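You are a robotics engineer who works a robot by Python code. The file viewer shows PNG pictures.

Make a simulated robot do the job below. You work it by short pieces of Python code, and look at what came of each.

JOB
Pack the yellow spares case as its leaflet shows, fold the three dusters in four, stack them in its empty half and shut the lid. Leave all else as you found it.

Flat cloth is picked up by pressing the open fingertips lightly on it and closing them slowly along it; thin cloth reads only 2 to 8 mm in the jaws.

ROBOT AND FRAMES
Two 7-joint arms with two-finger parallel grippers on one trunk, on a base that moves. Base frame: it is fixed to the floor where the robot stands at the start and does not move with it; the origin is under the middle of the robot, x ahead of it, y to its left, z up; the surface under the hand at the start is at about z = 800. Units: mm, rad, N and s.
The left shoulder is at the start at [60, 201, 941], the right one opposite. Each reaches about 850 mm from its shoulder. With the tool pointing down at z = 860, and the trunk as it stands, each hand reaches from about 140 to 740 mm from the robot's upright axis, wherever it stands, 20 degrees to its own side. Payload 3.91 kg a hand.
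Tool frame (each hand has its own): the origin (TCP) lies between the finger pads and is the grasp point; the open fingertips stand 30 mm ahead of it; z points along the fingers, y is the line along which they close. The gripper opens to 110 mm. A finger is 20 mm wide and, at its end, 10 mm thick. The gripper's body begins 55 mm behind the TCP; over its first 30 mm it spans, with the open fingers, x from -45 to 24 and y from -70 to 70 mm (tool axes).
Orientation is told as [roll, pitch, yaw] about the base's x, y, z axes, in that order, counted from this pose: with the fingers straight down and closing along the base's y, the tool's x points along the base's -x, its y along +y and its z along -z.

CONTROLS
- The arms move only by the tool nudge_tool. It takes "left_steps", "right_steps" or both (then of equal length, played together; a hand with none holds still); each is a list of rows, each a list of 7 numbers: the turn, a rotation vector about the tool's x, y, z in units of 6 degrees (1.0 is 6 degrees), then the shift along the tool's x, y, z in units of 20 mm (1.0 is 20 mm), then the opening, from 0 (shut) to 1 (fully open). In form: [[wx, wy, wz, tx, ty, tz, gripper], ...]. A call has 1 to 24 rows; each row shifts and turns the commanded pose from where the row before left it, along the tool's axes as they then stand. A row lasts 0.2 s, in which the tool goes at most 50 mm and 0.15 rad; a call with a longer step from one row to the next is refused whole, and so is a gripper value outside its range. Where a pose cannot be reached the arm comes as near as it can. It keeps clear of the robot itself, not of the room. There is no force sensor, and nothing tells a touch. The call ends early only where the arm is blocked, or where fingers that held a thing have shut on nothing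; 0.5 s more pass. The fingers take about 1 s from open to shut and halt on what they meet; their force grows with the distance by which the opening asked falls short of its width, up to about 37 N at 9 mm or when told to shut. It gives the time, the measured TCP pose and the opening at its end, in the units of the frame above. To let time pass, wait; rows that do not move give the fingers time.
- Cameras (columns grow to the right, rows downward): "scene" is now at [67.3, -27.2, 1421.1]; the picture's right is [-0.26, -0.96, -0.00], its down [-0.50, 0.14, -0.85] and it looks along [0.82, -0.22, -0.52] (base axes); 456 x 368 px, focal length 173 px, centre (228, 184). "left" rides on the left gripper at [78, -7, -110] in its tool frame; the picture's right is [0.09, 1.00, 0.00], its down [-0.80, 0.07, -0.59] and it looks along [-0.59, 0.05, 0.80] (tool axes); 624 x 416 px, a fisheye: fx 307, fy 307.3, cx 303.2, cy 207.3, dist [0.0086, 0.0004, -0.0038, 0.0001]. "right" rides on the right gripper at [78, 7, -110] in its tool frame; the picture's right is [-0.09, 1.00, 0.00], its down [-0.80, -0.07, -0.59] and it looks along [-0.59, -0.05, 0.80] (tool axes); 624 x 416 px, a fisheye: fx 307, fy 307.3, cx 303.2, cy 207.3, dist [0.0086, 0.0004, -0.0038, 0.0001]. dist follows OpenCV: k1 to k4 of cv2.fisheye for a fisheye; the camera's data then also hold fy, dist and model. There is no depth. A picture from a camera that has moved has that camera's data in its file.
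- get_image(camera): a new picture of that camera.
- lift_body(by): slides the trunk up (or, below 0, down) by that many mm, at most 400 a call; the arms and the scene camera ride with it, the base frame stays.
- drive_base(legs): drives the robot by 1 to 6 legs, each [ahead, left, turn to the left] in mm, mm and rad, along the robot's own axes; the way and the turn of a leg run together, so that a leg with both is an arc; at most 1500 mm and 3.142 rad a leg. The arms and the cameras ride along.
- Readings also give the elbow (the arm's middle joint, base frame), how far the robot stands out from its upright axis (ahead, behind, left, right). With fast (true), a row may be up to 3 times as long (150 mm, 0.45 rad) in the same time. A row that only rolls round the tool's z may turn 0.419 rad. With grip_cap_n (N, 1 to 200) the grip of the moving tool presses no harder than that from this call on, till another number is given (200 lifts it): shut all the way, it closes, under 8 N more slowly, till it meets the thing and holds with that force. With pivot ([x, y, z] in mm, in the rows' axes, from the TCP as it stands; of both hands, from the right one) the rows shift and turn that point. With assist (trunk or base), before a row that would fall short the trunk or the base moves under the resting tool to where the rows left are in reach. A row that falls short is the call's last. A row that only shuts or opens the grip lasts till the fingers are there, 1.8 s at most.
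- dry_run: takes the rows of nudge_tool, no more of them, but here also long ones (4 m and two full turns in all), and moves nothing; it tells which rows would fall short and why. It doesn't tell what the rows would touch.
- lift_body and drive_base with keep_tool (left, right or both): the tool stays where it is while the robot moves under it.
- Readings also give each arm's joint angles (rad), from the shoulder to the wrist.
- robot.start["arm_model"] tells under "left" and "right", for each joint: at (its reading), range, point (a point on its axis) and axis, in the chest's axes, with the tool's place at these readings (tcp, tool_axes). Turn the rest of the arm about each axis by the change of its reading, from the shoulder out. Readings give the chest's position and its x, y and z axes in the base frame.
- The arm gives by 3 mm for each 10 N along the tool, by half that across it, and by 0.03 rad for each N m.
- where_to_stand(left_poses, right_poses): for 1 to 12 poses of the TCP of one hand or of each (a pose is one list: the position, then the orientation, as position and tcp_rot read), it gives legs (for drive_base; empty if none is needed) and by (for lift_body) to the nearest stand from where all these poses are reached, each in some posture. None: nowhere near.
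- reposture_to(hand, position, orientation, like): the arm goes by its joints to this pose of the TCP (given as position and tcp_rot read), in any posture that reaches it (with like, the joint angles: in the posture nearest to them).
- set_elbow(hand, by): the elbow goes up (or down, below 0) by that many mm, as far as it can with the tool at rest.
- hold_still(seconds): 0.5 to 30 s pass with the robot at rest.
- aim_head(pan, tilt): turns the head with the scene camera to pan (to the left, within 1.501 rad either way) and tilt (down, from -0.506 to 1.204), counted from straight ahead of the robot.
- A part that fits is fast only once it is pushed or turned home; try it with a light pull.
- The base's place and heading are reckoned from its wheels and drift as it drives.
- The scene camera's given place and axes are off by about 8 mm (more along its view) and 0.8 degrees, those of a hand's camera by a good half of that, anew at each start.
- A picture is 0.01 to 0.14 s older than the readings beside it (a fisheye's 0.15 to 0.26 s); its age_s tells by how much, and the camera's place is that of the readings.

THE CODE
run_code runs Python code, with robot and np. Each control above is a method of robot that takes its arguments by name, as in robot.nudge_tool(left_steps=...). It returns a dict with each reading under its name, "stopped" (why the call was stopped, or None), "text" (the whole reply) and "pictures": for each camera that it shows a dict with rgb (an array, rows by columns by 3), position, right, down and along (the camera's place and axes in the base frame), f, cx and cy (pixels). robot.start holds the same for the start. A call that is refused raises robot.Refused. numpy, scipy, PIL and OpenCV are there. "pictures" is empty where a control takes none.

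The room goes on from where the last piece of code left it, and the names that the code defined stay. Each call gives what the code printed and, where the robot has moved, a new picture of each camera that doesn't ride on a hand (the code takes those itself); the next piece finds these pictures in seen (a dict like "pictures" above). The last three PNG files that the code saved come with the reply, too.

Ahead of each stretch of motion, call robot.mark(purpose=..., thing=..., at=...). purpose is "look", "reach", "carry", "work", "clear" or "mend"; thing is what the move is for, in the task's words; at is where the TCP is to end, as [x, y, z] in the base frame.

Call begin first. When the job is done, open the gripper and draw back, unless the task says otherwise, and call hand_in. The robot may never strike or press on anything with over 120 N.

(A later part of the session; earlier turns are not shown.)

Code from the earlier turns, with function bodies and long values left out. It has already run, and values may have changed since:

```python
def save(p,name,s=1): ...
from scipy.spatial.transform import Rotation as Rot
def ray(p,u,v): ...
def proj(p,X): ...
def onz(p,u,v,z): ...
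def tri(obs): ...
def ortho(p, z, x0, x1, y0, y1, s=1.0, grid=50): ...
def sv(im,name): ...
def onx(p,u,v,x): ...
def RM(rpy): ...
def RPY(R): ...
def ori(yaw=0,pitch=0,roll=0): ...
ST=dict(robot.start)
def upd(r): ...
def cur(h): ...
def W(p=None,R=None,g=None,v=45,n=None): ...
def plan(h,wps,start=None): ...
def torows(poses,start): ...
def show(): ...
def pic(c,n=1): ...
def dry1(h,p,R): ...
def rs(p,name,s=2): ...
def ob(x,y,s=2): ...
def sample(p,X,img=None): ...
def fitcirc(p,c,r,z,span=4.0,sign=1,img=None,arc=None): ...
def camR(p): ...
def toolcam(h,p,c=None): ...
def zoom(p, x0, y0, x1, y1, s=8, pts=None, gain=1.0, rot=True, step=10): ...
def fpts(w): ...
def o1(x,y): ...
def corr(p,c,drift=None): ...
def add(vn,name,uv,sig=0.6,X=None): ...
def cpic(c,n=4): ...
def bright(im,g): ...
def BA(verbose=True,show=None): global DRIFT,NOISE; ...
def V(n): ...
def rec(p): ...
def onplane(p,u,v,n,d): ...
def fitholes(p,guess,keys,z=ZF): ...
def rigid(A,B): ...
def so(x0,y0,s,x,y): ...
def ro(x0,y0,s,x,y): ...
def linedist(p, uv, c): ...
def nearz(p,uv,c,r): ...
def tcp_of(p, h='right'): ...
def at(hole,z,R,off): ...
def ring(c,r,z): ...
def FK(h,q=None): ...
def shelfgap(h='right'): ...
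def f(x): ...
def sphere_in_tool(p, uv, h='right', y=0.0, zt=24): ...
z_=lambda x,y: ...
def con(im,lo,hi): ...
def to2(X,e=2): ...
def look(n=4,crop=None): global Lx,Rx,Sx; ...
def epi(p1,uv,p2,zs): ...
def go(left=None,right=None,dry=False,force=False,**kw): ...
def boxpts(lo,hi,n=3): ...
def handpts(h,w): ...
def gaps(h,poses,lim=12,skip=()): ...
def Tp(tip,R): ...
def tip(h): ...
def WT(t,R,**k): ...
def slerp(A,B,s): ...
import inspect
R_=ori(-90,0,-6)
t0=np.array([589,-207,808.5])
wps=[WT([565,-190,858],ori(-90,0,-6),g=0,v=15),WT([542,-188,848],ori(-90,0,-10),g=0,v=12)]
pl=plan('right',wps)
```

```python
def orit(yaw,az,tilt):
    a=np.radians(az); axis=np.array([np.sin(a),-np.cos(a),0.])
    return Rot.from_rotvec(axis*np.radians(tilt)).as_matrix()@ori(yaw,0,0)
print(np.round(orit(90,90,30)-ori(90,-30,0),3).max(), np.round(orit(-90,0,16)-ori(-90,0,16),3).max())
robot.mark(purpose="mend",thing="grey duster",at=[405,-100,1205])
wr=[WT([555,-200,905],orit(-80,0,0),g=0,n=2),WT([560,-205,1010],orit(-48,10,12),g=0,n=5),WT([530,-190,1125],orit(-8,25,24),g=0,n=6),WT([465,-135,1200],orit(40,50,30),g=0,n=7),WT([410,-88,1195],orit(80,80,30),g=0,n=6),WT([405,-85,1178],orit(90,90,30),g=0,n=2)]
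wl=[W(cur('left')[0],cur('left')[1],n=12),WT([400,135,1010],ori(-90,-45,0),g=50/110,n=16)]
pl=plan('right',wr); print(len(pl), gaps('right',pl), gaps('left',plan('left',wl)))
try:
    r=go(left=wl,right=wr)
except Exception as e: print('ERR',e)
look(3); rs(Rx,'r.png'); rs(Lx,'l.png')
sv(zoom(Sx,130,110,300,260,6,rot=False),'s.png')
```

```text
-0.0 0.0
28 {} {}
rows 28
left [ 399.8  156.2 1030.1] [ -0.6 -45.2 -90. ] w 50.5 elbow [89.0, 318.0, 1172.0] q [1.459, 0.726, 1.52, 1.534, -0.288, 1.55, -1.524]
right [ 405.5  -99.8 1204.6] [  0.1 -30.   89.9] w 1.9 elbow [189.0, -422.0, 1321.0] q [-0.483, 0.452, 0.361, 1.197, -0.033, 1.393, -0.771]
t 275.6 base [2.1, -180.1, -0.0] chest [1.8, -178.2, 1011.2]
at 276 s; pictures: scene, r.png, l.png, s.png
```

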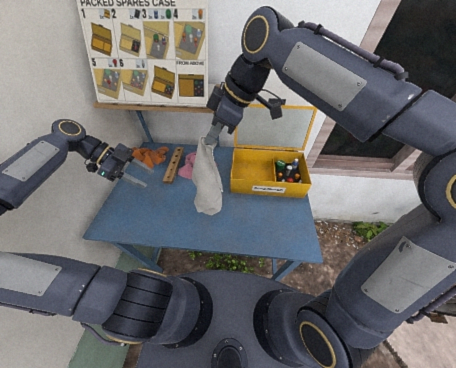

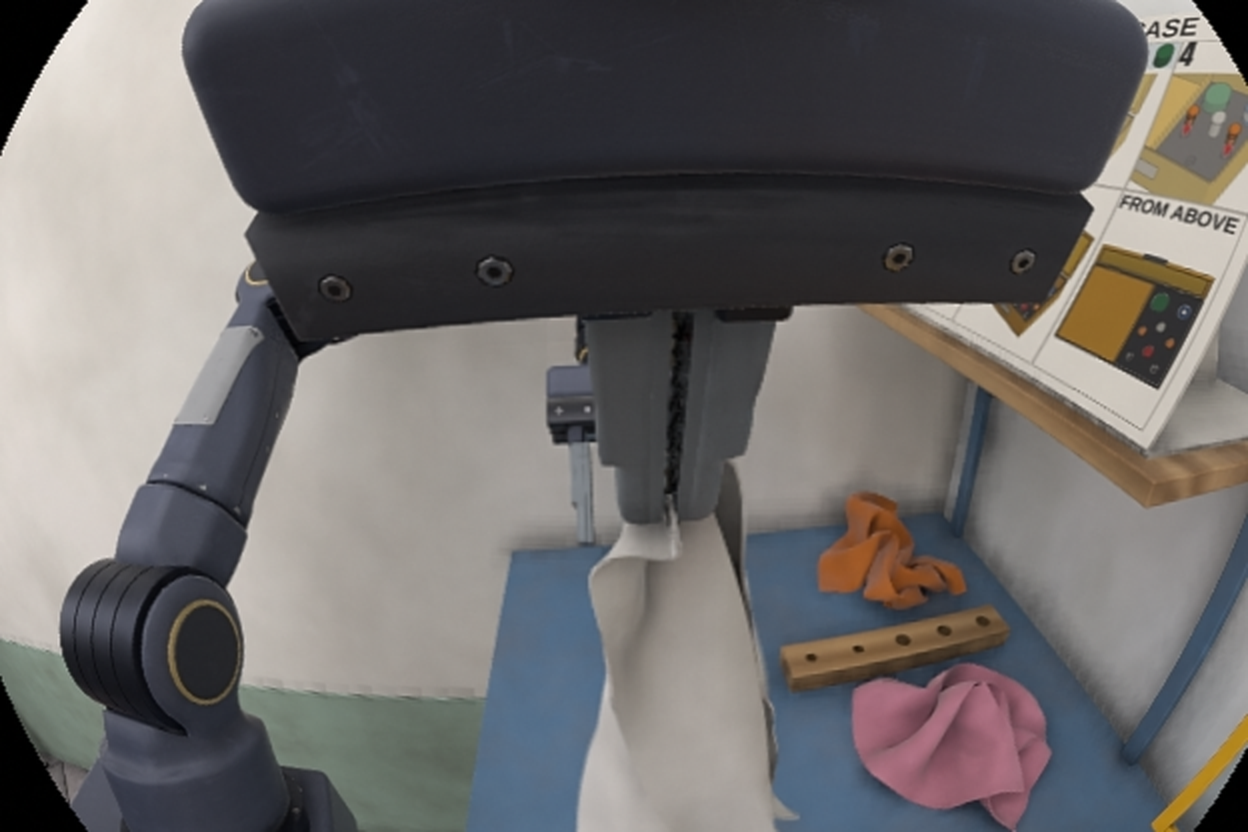

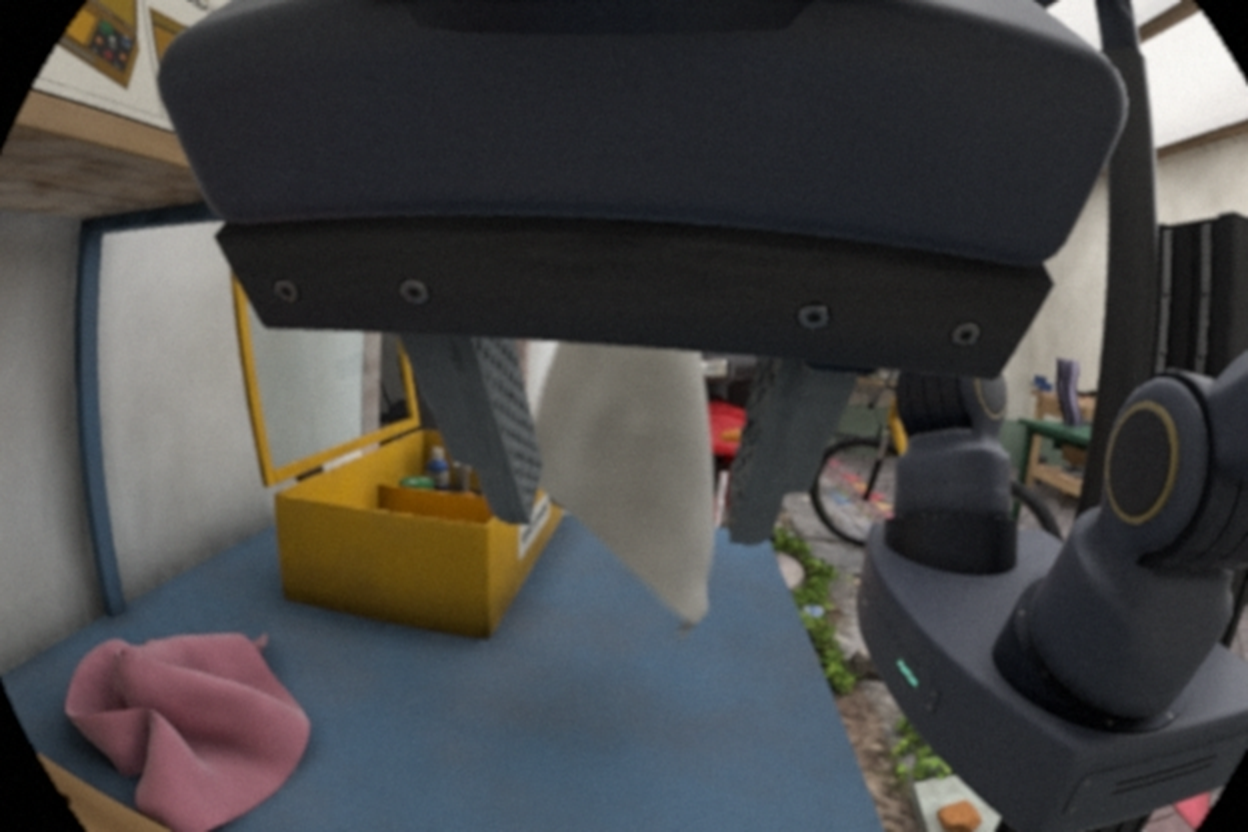

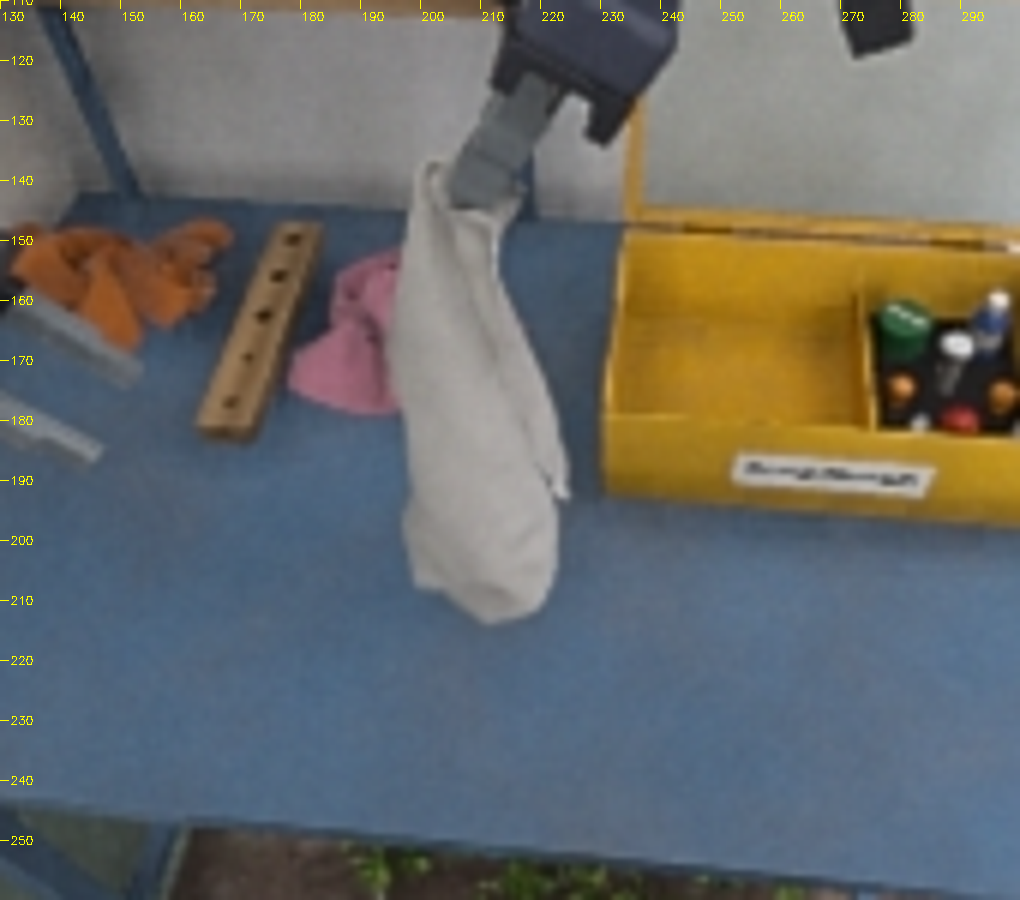

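```python
import time
time.sleep(1.5)
look(3)
sv(con(zoom(Lx,240,150,400,340,6),60,180),'l.png')
sv(con(zoom(Rx,270,200,420,416,5),60,220),'r.png')
sv(con(zoom(Sx,180,125,250,230,10,rot=False),60,220),'s.png')
for uv in [(690,625),(545,490)]:
    print([np.round(onplane(Lx,*ob(*uv),[0,1,0],y)) if False else 0 for y in (-85,)])
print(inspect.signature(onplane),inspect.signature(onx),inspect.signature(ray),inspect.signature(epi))
```

```text
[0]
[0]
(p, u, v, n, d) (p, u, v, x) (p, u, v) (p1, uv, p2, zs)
at 279 s; pictures: l.png, r.png, s.png
```

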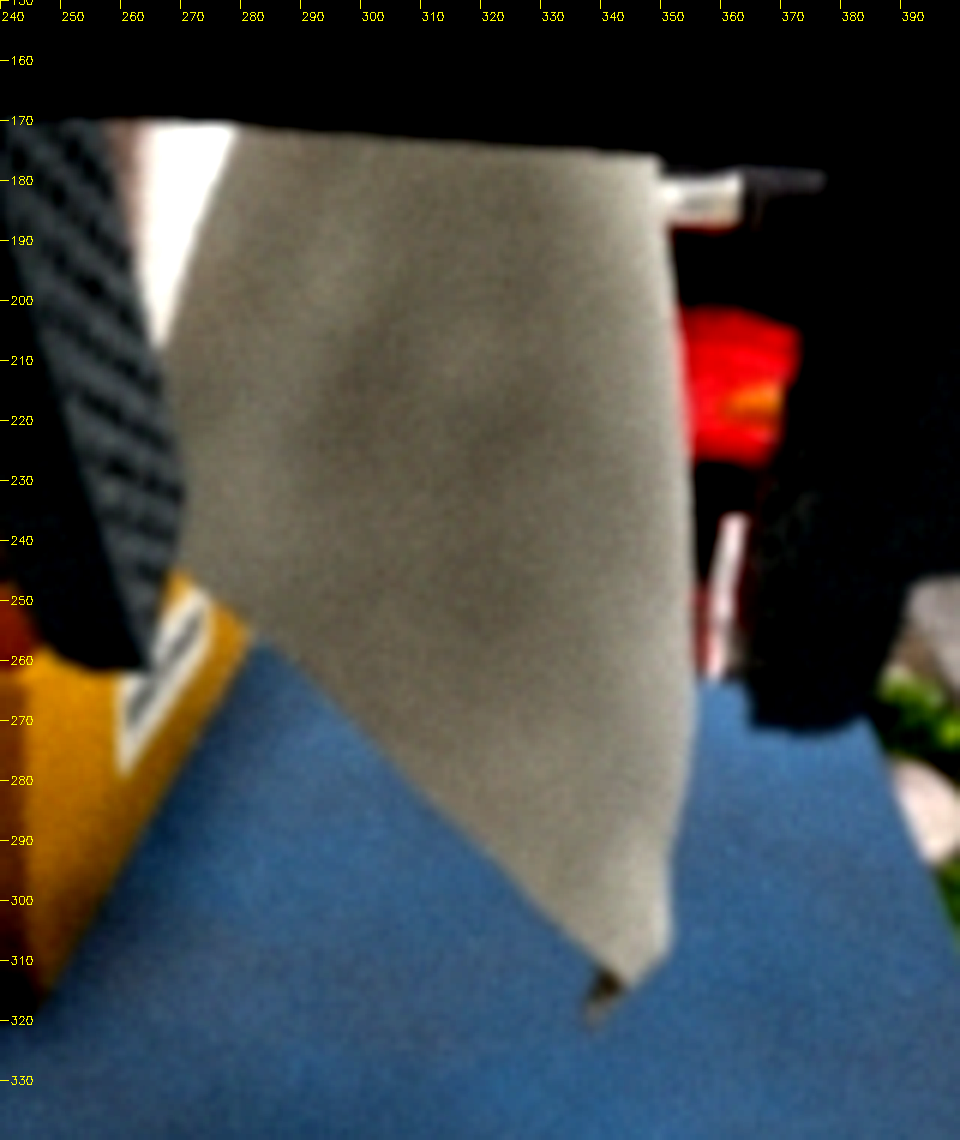

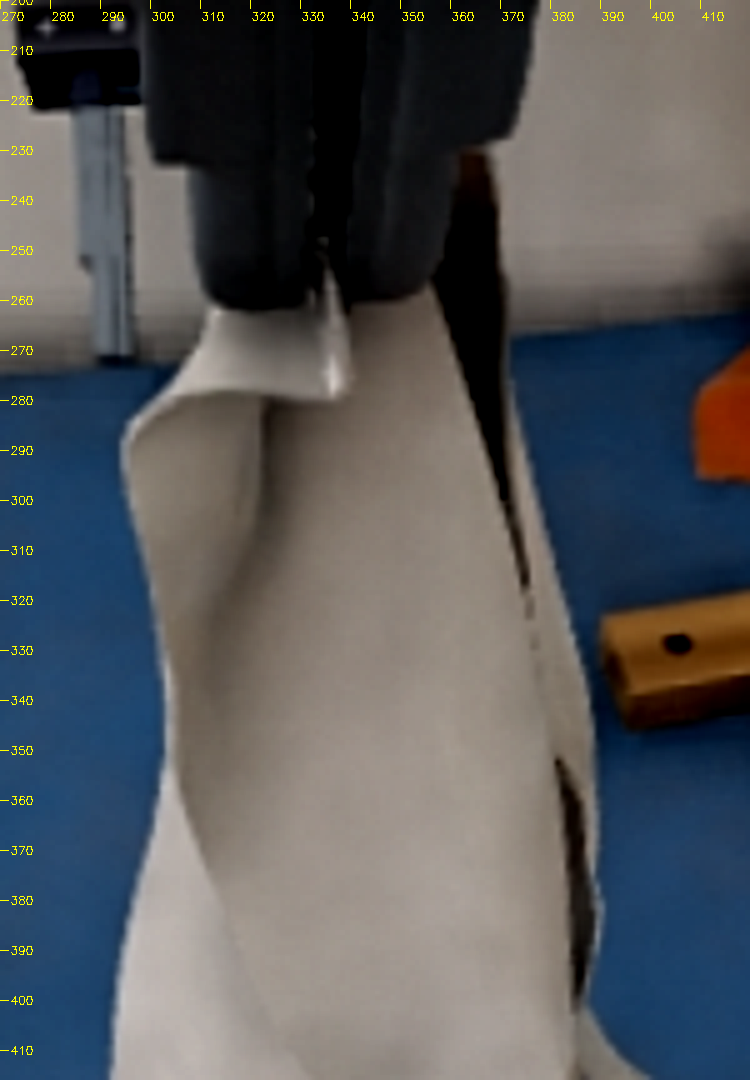

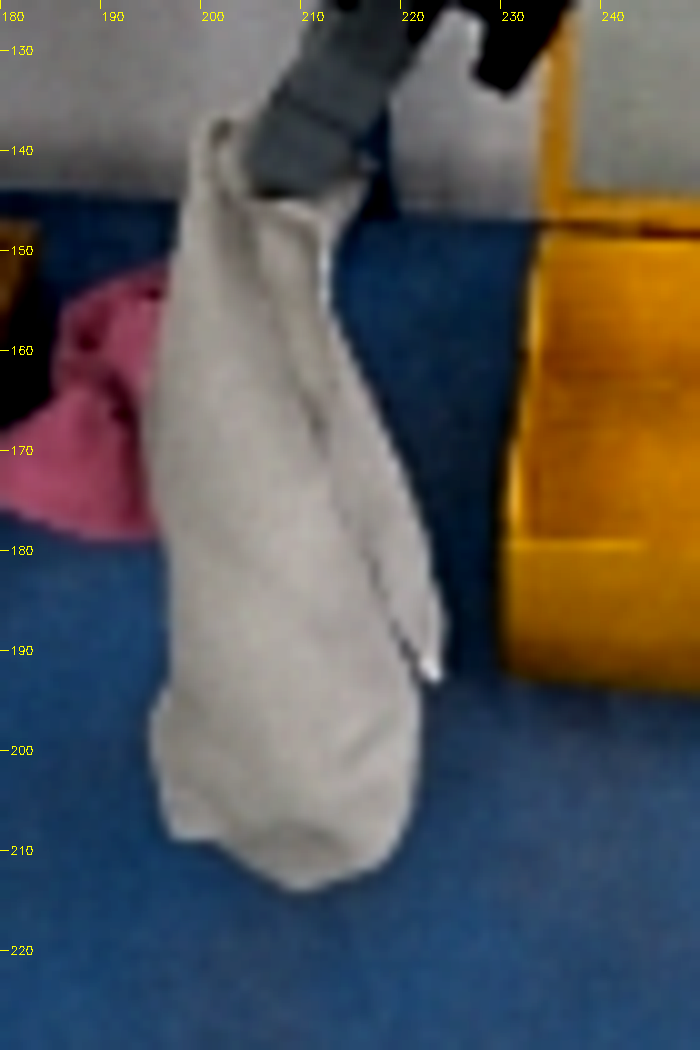

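```python
print(np.round(Lx['position']),np.round(Rx['position']),np.round(Sx['position']))
for uv in [(339,320),(345,314),(350,308),(268,243),(279,172),(349,177)]:
    print('L',uv,[np.round(onplane(Lx,*o1(*uv),np.array([0,1,0.]),y)) for y in (-50,-90,-130)])
for uv in [(223,193),(197,208.5),(210,213.5),(195,197),(220,207)]:
    print('S',uv,[np.round(onx(Sx,*uv,x)) for x in (360,400,440,480)])
for uv in [(399,410),(385,402),(303,355),(330,416)]:
    print('R',uv,[np.round(onz(Rx,*o1(*uv),z)) for z in (1050,1000,950,900)])
```

```text
[ 394.  293. 1056.] [ 393. -222. 1260.] [  50. -172. 1458.]
L (339, 320) [array([374., -50., 866.]), array([372., -90., 844.]), array([ 369., -130.,  821.])]
L (345, 314) [array([367., -50., 875.]), array([364., -90., 854.]), array([ 361., -130.,  833.])]
L (350, 308) [array([362., -50., 884.]), array([358., -90., 864.]), array([ 355., -130.,  844.])]
L (268, 243) [array([467., -50., 958.]), array([475., -90., 947.]), array([ 483., -130.,  935.])]
L (279, 172) [array([ 458.,  -50., 1042.]), array([ 465.,  -90., 1040.]), array([ 473., -130., 1038.])]
L (349, 177) [array([ 379.,  -50., 1042.]), array([ 377.,  -90., 1041.]), array([ 375., -130., 1039.])]
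S (223, 193) [array([ 360., -123., 1017.]), array([ 400., -117.,  960.]), array([ 440., -110.,  903.]), array([ 480., -104.,  846.])]
S (197, 208.5) [array([360., -24., 906.]), array([400.,  -5., 835.]), array([440.,  14., 764.]), array([480.,  33., 693.])]
S (210, 213.5) [array([360., -69., 876.]), array([400., -56., 801.]), array([440., -43., 726.]), array([480., -30., 651.])]
S (195, 197) [array([360., -29., 982.]), array([400., -10., 921.]), array([440.,   8., 859.]), array([480.,  27., 798.])]
S (220, 207) [array([ 360., -110.,  930.]), array([ 400., -102.,  862.]), array([440., -94., 794.]), array([480., -86., 726.])]
R (399, 410) [array([ 449., -114., 1050.]), array([ 462.,  -88., 1000.]), array([476., -62., 950.]), array([489., -36., 900.])]
R (385, 402) [array([ 440., -104., 1050.]), array([ 452.,  -76., 1000.]), array([463., -48., 950.]), array([474., -20., 900.])]
R (303, 355) [array([ 382.,  -48., 1050.]), array([ 379.,   -7., 1000.]), array([376.,  34., 950.]), array([373.,  76., 900.])]
R (330, 416) [array([ 399., -111., 1050.]), array([ 400.,  -84., 1000.]), array([402., -58., 950.]), array([403., -31., 900.])]
at 279 s; pictures: none, as the robot has not moved
```

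```python
robot.mark(purpose="work",thing="grey duster",at=[435,-72,1204])
wr=[WT([420,-80,1178],orit(30,75,30),g=0,n=8),WT([435,-70,1178],orit(-30,55,28),g=0,n=8),WT([445,-62,1178],orit(-85,45,26),g=0,n=8)]
pl=plan('right',wr); print(len(pl), gaps('right',pl))
try:
    r=go(right=wr,cmd=True)
except Exception as e: print('ERR',e)
time.sleep(1.5)
look(3); rs(Rx,'r.png')
sv(con(zoom(Lx,220,150,420,340,6),60,180),'l.png')
sv(con(zoom(Sx,170,120,250,230,10,rot=False),60,220),'s.png')
```

```text
24 {}
rows 24
left [ 400.   156.1 1030.1] [ -0.6 -45.2 -90. ] w 50.5 elbow [89.0, 318.0, 1172.0] q [1.459, 0.726, 1.52, 1.534, -0.288, 1.548, -1.524]
right [ 436.2  -71.5 1205.9] [ 20.4  16.5 -82.2] w 1.9 elbow [148.0, -348.0, 1336.0] q [-1.012, 0.52, -0.257, 1.133, -0.11, 1.293, 2.244]
t 284.6 base [2.1, -180.1, -0.0] chest [1.8, -178.0, 1011.2]
at 286 s; pictures: scene, r.png, l.png, s.png
```

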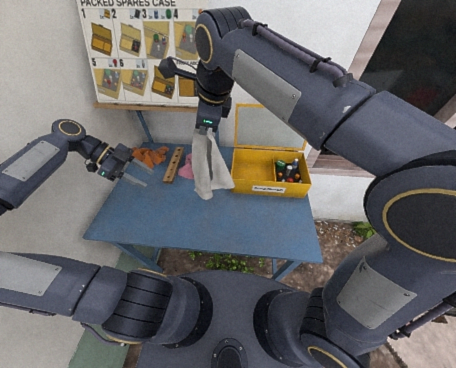

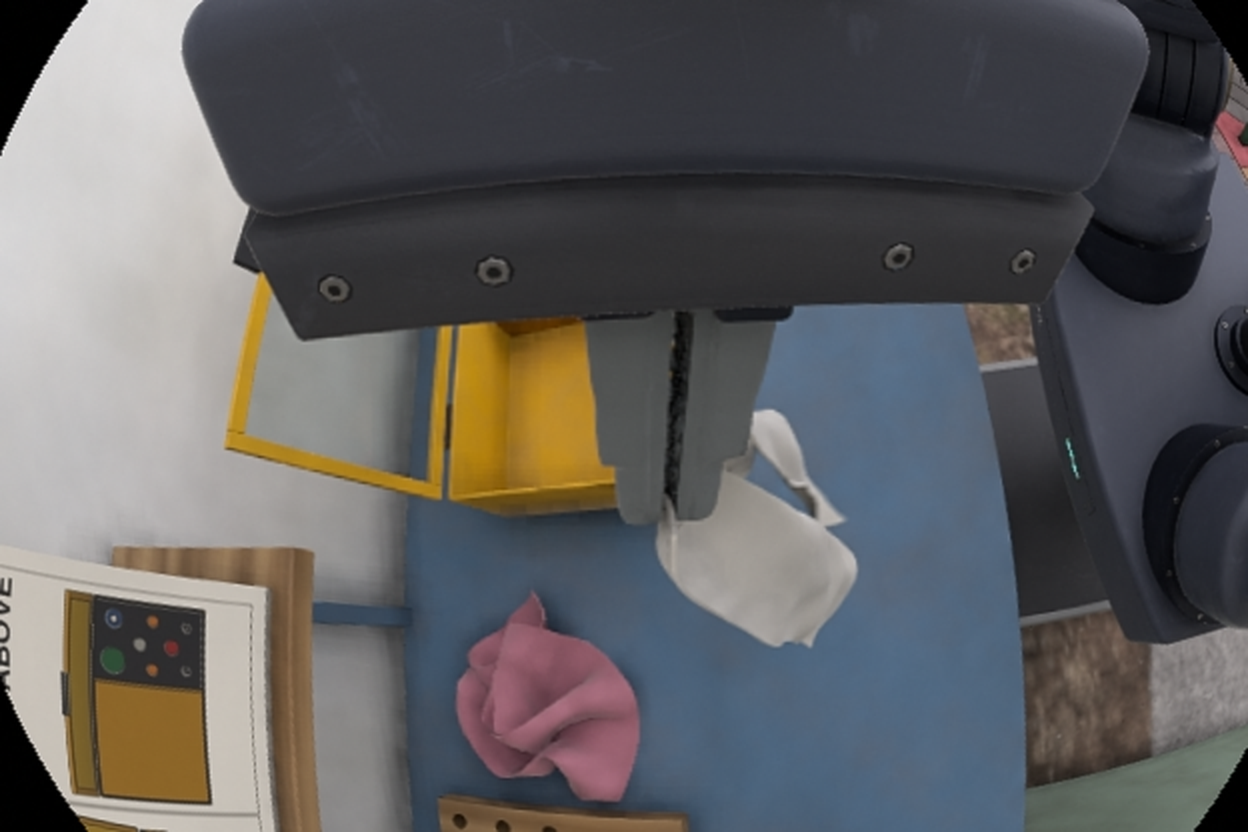

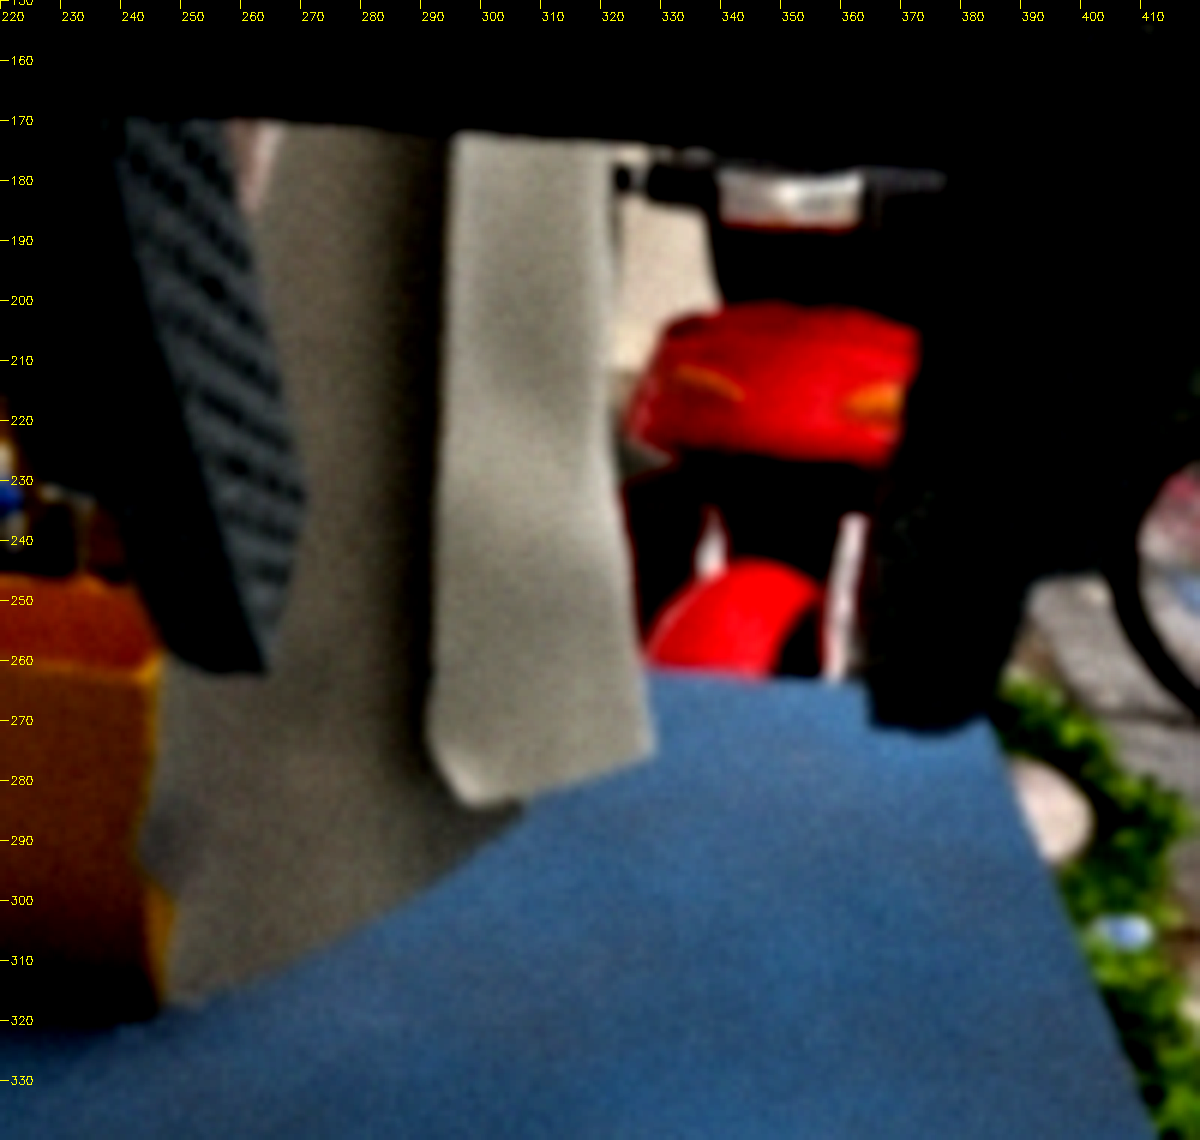

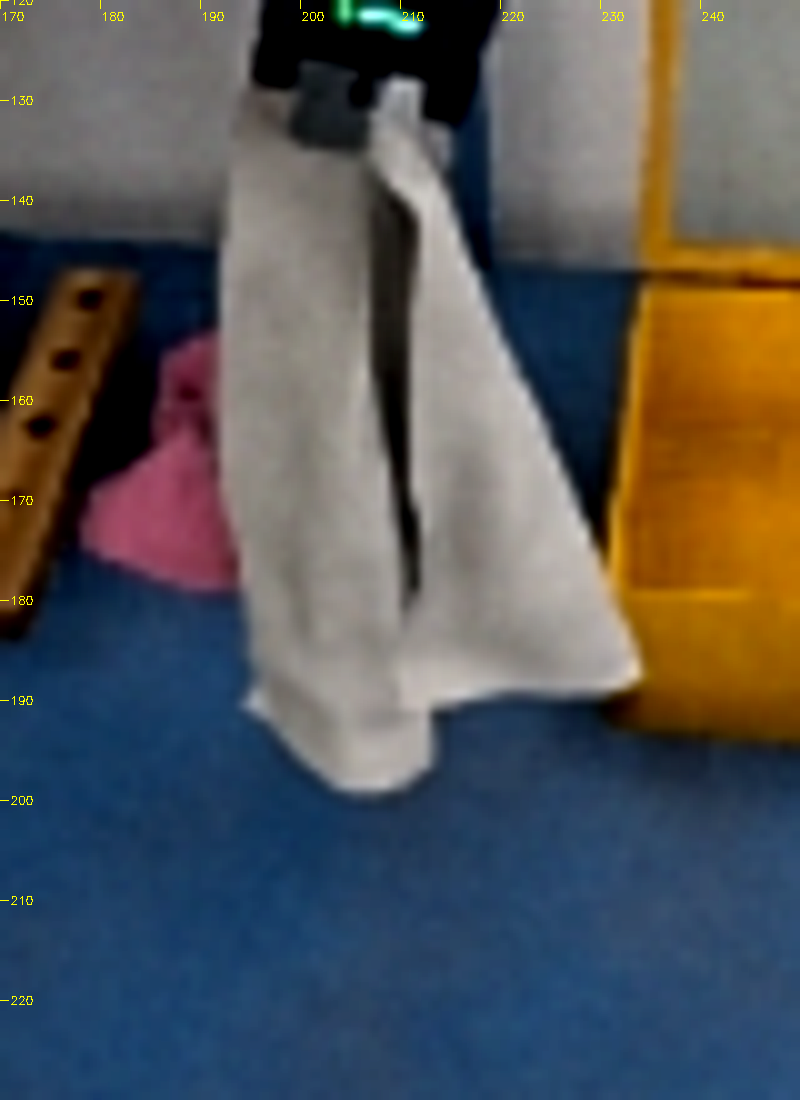

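```python
sv(con(zoom(Rx,320,190,450,340,8),90,220),'r.png')
print('B',tri([(Rx,*o1(422.5,260.5)),(Lx,*o1(332,226.5))]))
print('B3',tri([(Rx,*o1(422.5,260.5)),(Lx,*o1(332,226.5)),(Sx,210,191)]))
for nm,uv in [('R tip',(405,322.5)),('R bulge',(428,285)),('R fold',(385,205)),('R',(390,322))]:
    print(nm,[ (np.round(onz(Rx,*o1(*uv),z)), np.round(proj(Sx,onz(Rx,*o1(*uv),z)),0), np.round(o1(*proj(Lx,onz(Rx,*o1(*uv),z))),0)) for z in (980,940,900)])
```

```text
B (array([394.7, -72.3, 979.9]), [1.5, 1.5])
B3 (array([393.8, -72.9, 978.4]), [2.4, 1.5, 2.2])
R tip [(array([422.,  -5., 980.]), array([192., 182.]), array([303., 238.])), (array([424.,  -2., 940.]), array([194., 189.]), array([298., 276.])), (array([426.,   0., 900.]), array([195., 194.]), array([294., 311.]))]
R bulge [(array([393., -44., 980.]), array([202., 190.]), array([332., 232.])), (array([392., -46., 940.]), array([203., 197.]), array([330., 265.])), (array([390., -48., 900.]), array([205., 203.]), array([328., 295.]))]
R fold [(array([ 432., -144.,  980.]), array([232., 183.]), array([306., 214.])), (array([ 436., -157.,  940.]), array([235., 189.]), array([303., 238.])), (array([ 439., -170.,  900.]), array([238., 195.]), array([300., 261.]))]
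R [(array([439.,  -7., 980.]), array([194., 179.]), array([286., 236.])), (array([443.,  -4., 940.]), array([195., 185.]), array([280., 273.])), (array([446.,  -2., 900.]), array([196., 190.]), array([275., 307.]))]
at 286 s; pictures: r.png
```

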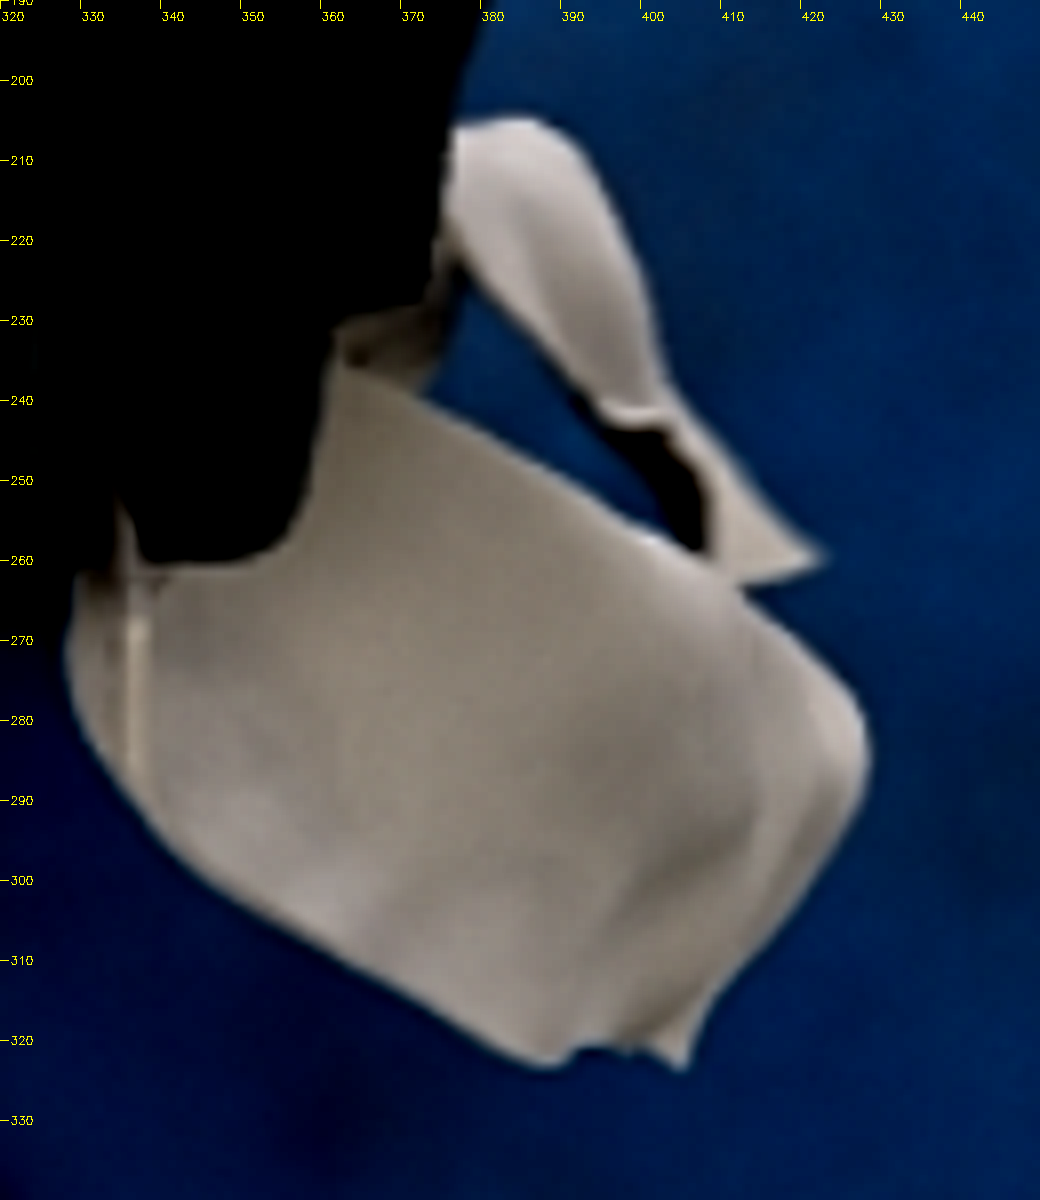

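```python
robot.mark(purpose="reach",thing="grey duster",at=[416,7,958])
Rg=ori(-100,-65,0)
tg=np.array([412,-20,946.])
r=go(left=[WT(tg-Rg[:,2]*60,Rg,g=56/110,v=30)])
look(3)
sv(con(zoom(Rx,320,190,480,416,5),40,220),'r.png')
sv(con(zoom(Lx,220,150,420,380,5),30,180),'l.png')
```

```text
rows 4
left [426.4  60.5 984.6] [ -0.3 -65.  -99.5] w 55.5 elbow [159.0, 335.9, 1088.0] q [1.232, 1.011, 1.408, 1.588, -0.208, 1.428, -1.557]
right [ 436.4  -71.2 1205.7] [ 20.4  16.3 -82. ] w 1.9 elbow [148.0, -348.0, 1336.0] q [-1.014, 0.522, -0.257, 1.133, -0.112, 1.293, 2.243]
t 287.7 base [2.1, -180.1, -0.0] chest [2.0, -178.0, 1011.2]
at 288 s; pictures: scene, r.png, l.png
```

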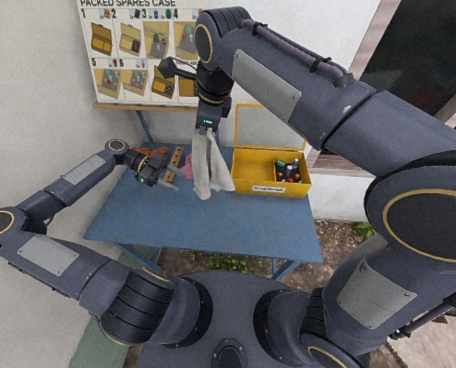

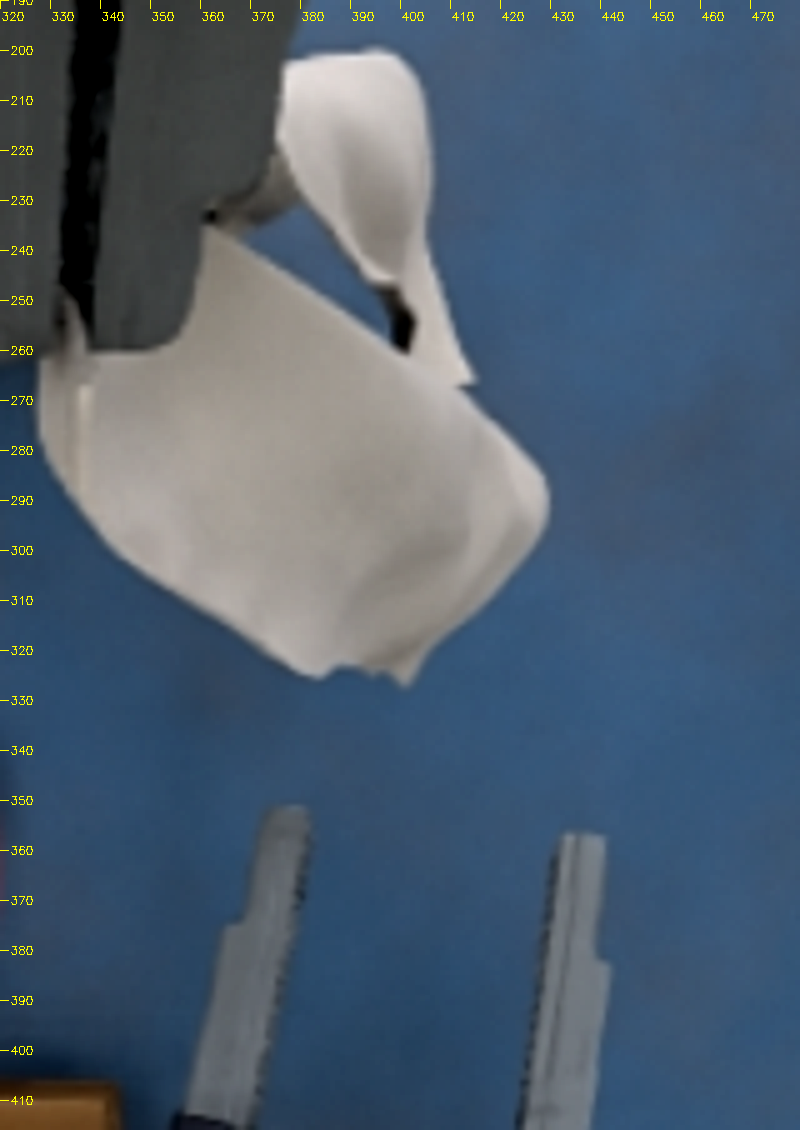

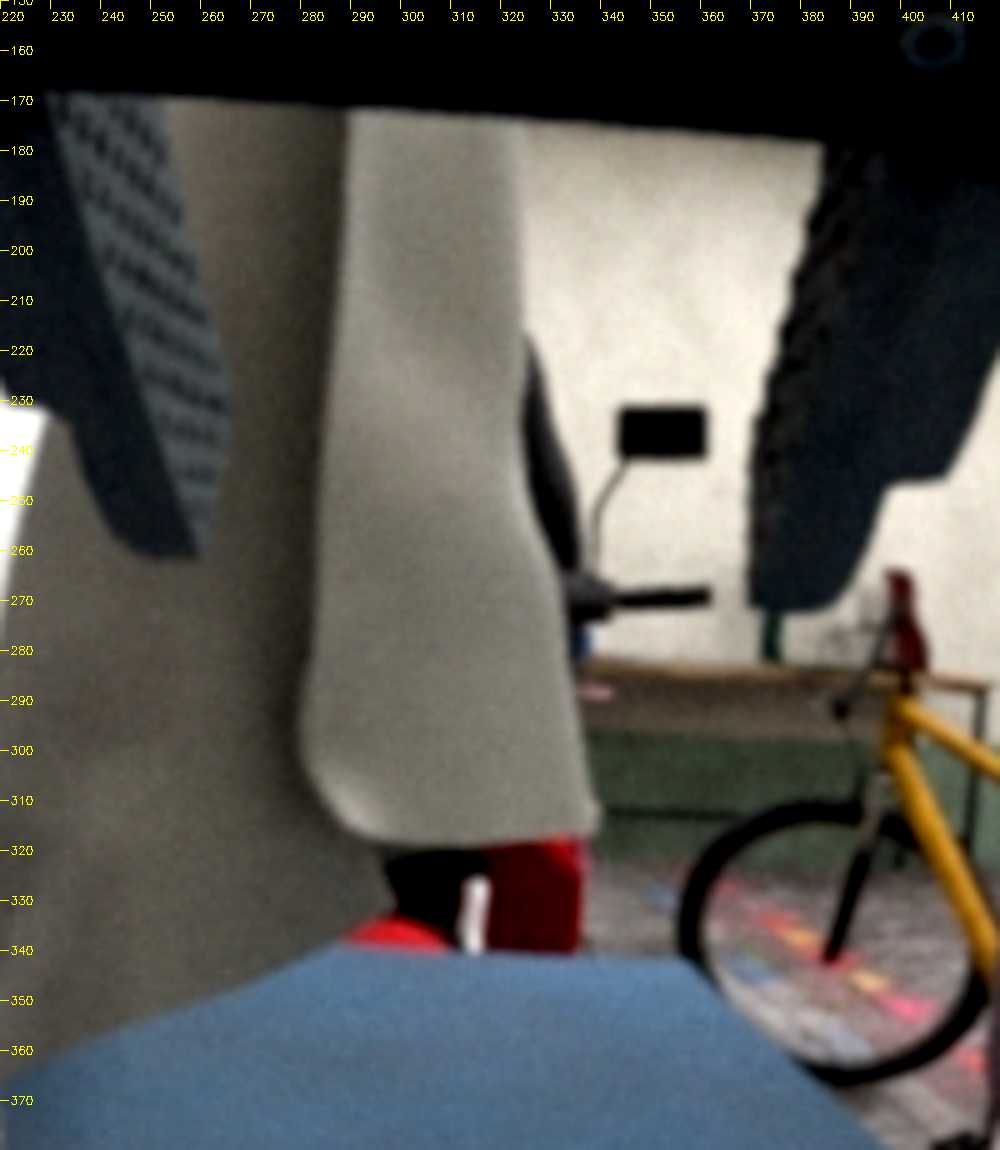

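```python
print(tri([(Rx,*o1(401,327)),(Lx,*o1(294,316))]), tri([(Rx,*o1(384,325.5)),(Lx,*o1(280,298))]), tri([(Rx,*o1(429.5,289)),(Lx,*o1(340,314))]))
ims=[]
for i in range(4):
    p=cpic('right',1); ims.append(np.array(zoom(p,360,190,440,340,4))); time.sleep(0.2)
sv(np.hstack(ims),'z.png')
```

```text
(array([429.7,   3.7, 931.6]), [0.1, 0.1]) (array([444.7,  -0.7, 942.4]), [5.2, 5.2]) (array([390.3, -41.2, 928.4]), [0.6, 0.6])
at 289 s; pictures: z.png
```

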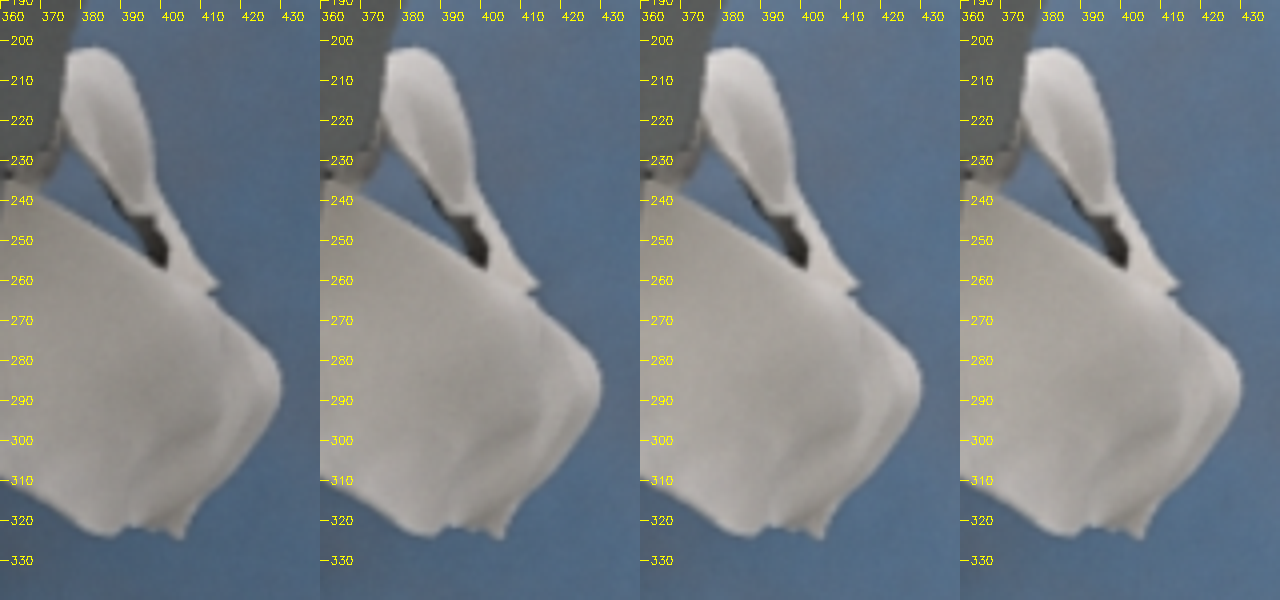

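```python
Rg=ori(-104,-65,0)
tg=np.array([417,-20,943.])
r=go(left=[WT(tg-Rg[:,2]*30+[3,0,0],Rg,g=56/110,v=20),WT(tg,Rg,g=56/110,v=15),WT(tg+[-2,0,0],Rg,g=36/110,n=1),WT(tg+[-3,0,0],Rg,g=18/110,n=1),WT(tg+[-3,0,0],Rg,g=0,n=3)],cmd=True)
look(3)
sv(con(zoom(Rx,320,190,480,416,5),40,220),'r.png')
sv(con(zoom(Lx,220,150,420,380,5),30,180),'l.png')
```

```text
rows 10
left [421.4   6.6 956.2] [  -0.1  -64.7 -103.6] w 1.9 elbow [188.0, 329.0, 1075.0] q [1.136, 1.059, 1.346, 1.676, -0.253, 1.312, -1.555]
right [ 436.4  -71.2 1205.6] [ 20.4  16.3 -82. ] w 1.9 elbow [148.0, -348.0, 1336.0] q [-1.014, 0.522, -0.257, 1.133, -0.112, 1.293, 2.243]
t 291.9 base [2.1, -180.1, -0.0] chest [2.0, -178.1, 1011.2]
at 292 s; pictures: scene, r.png, l.png
```

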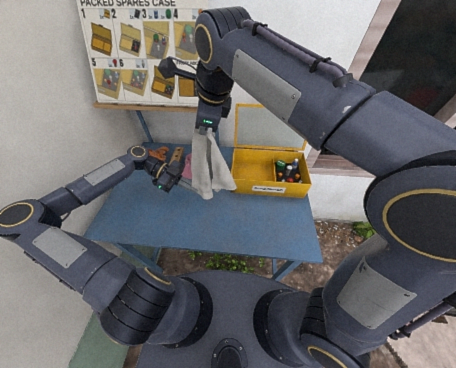

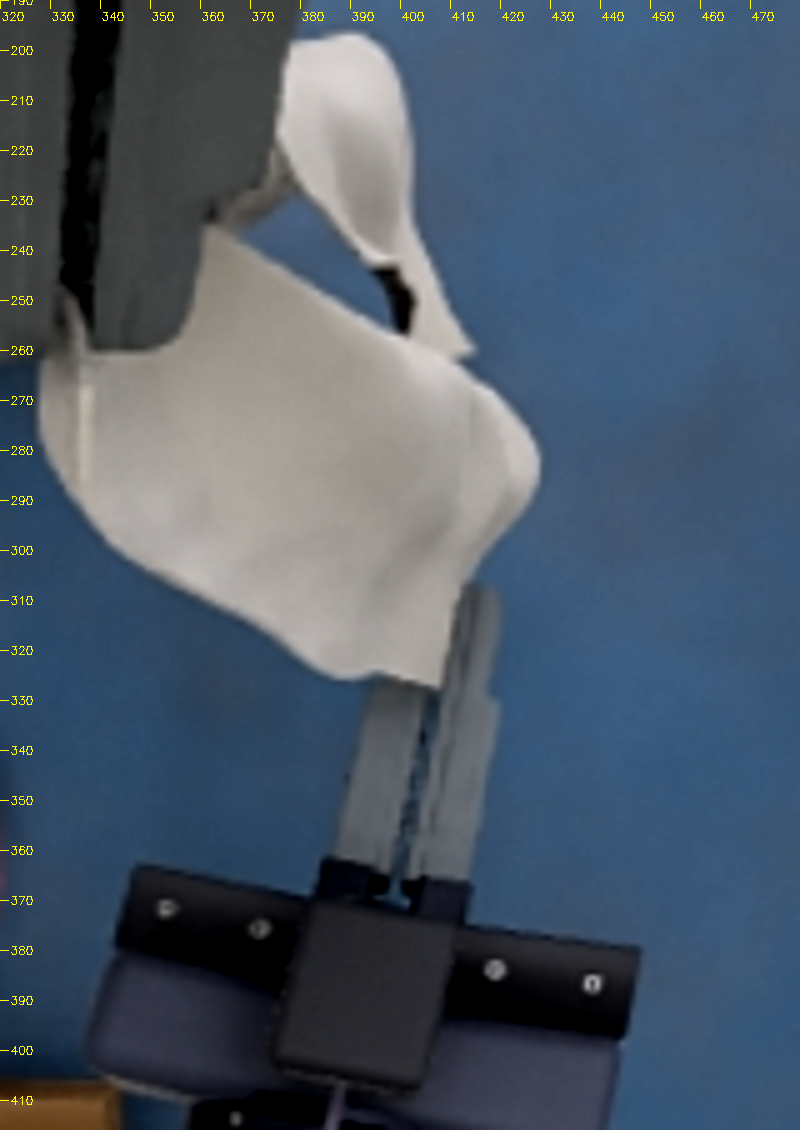

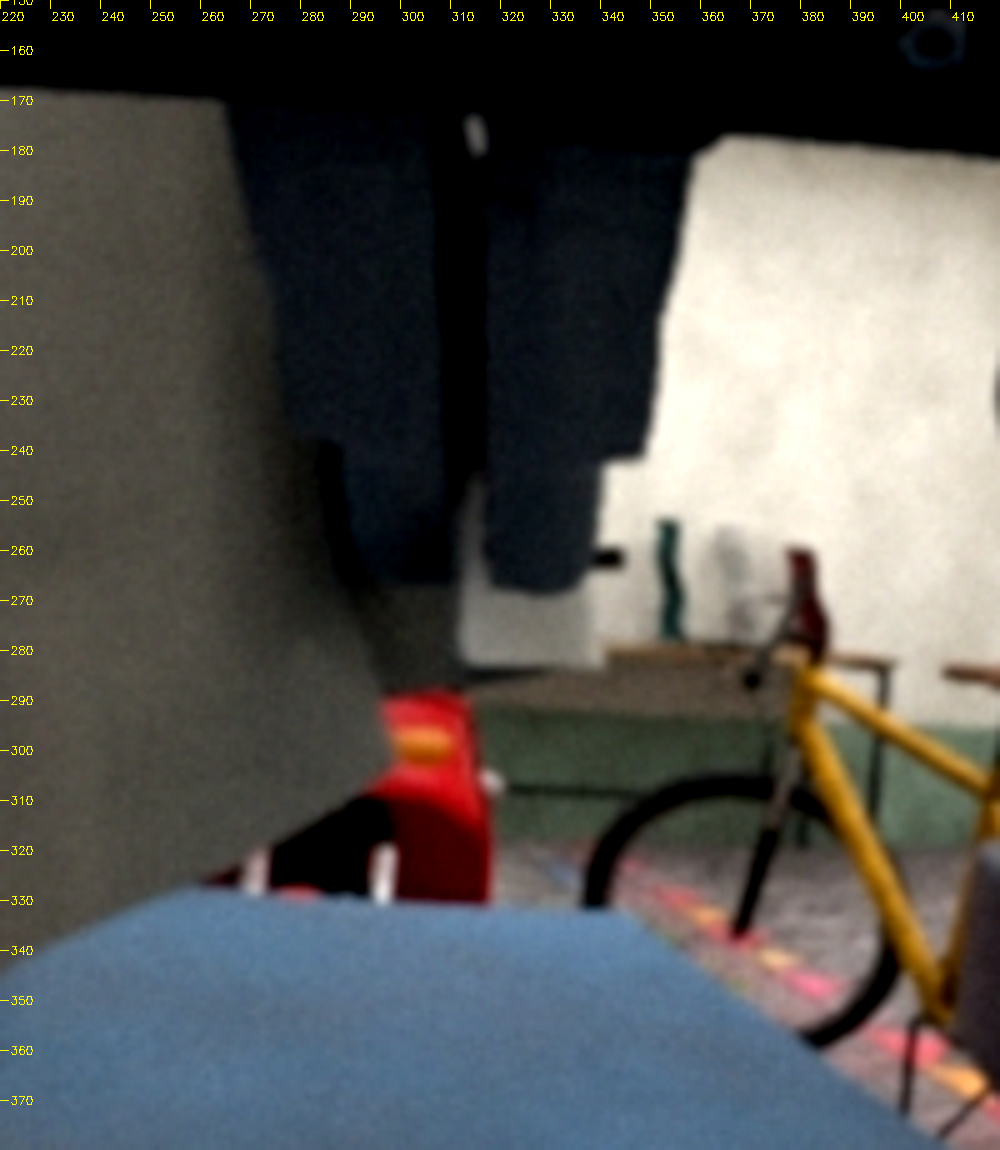

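```python
robot.mark(purpose="carry",thing="grey duster",at=[375,180,1128])
def pair(c,ang,d):
    a=np.radians(ang); v=np.array([0,np.cos(a),-np.sin(a)])*d/2
    return np.array(c)+v, np.array(c)-v
wl=[];wr=[]
for c,ang,d,Rl_,Rr_,n in [((420,-15,1070),66,228,ori(-100,-55,0),orit(-85,60,28),3),((405,15,1082),42,228,ori(-96,-42,0),orit(-85,75,32),4),((388,42,1093),20,230,ori(-92,-28,0),orit(-85,85,36),4),((375,56,1100),0,232,ori(-90,-15,0),orit(-85,88,38),4)]:
    a,b=pair(c,ang,d); wl.append(WT(a,Rl_,g=0,n=n)); wr.append(WT(b,Rr_,g=0,n=n))
print(gaps('left',plan('left',wl)),gaps('right',plan('right',wr)))
r=go(left=wl,right=wr,cmd=True)
time.sleep(1.0)
look(3); rs(Rx,'r.png'); rs(Lx,'l.png')
sv(zoom(Sx,110,110,260,260,7,rot=False),'s.png')
```

```text
{} {}
rows 15
left [ 374.2  179.3 1129.8] [  0.  -14.9 -89.7] w 1.9 elbow [65.0, 233.0, 1275.0] q [1.555, 0.325, 1.665, 1.431, -0.421, 1.735, -1.515]
right [ 374.7  -78.  1124.9] [  5.6  37.7 -82.9] w 1.9 elbow [140.0, -411.0, 1338.0] q [-0.803, 0.354, -0.129, 1.611, 0.332, 0.986, 1.998]
t 295.8 base [2.1, -180.1, -0.0] chest [1.6, -178.4, 1011.1]
at 297 s; pictures: scene, r.png, l.png, s.png
```

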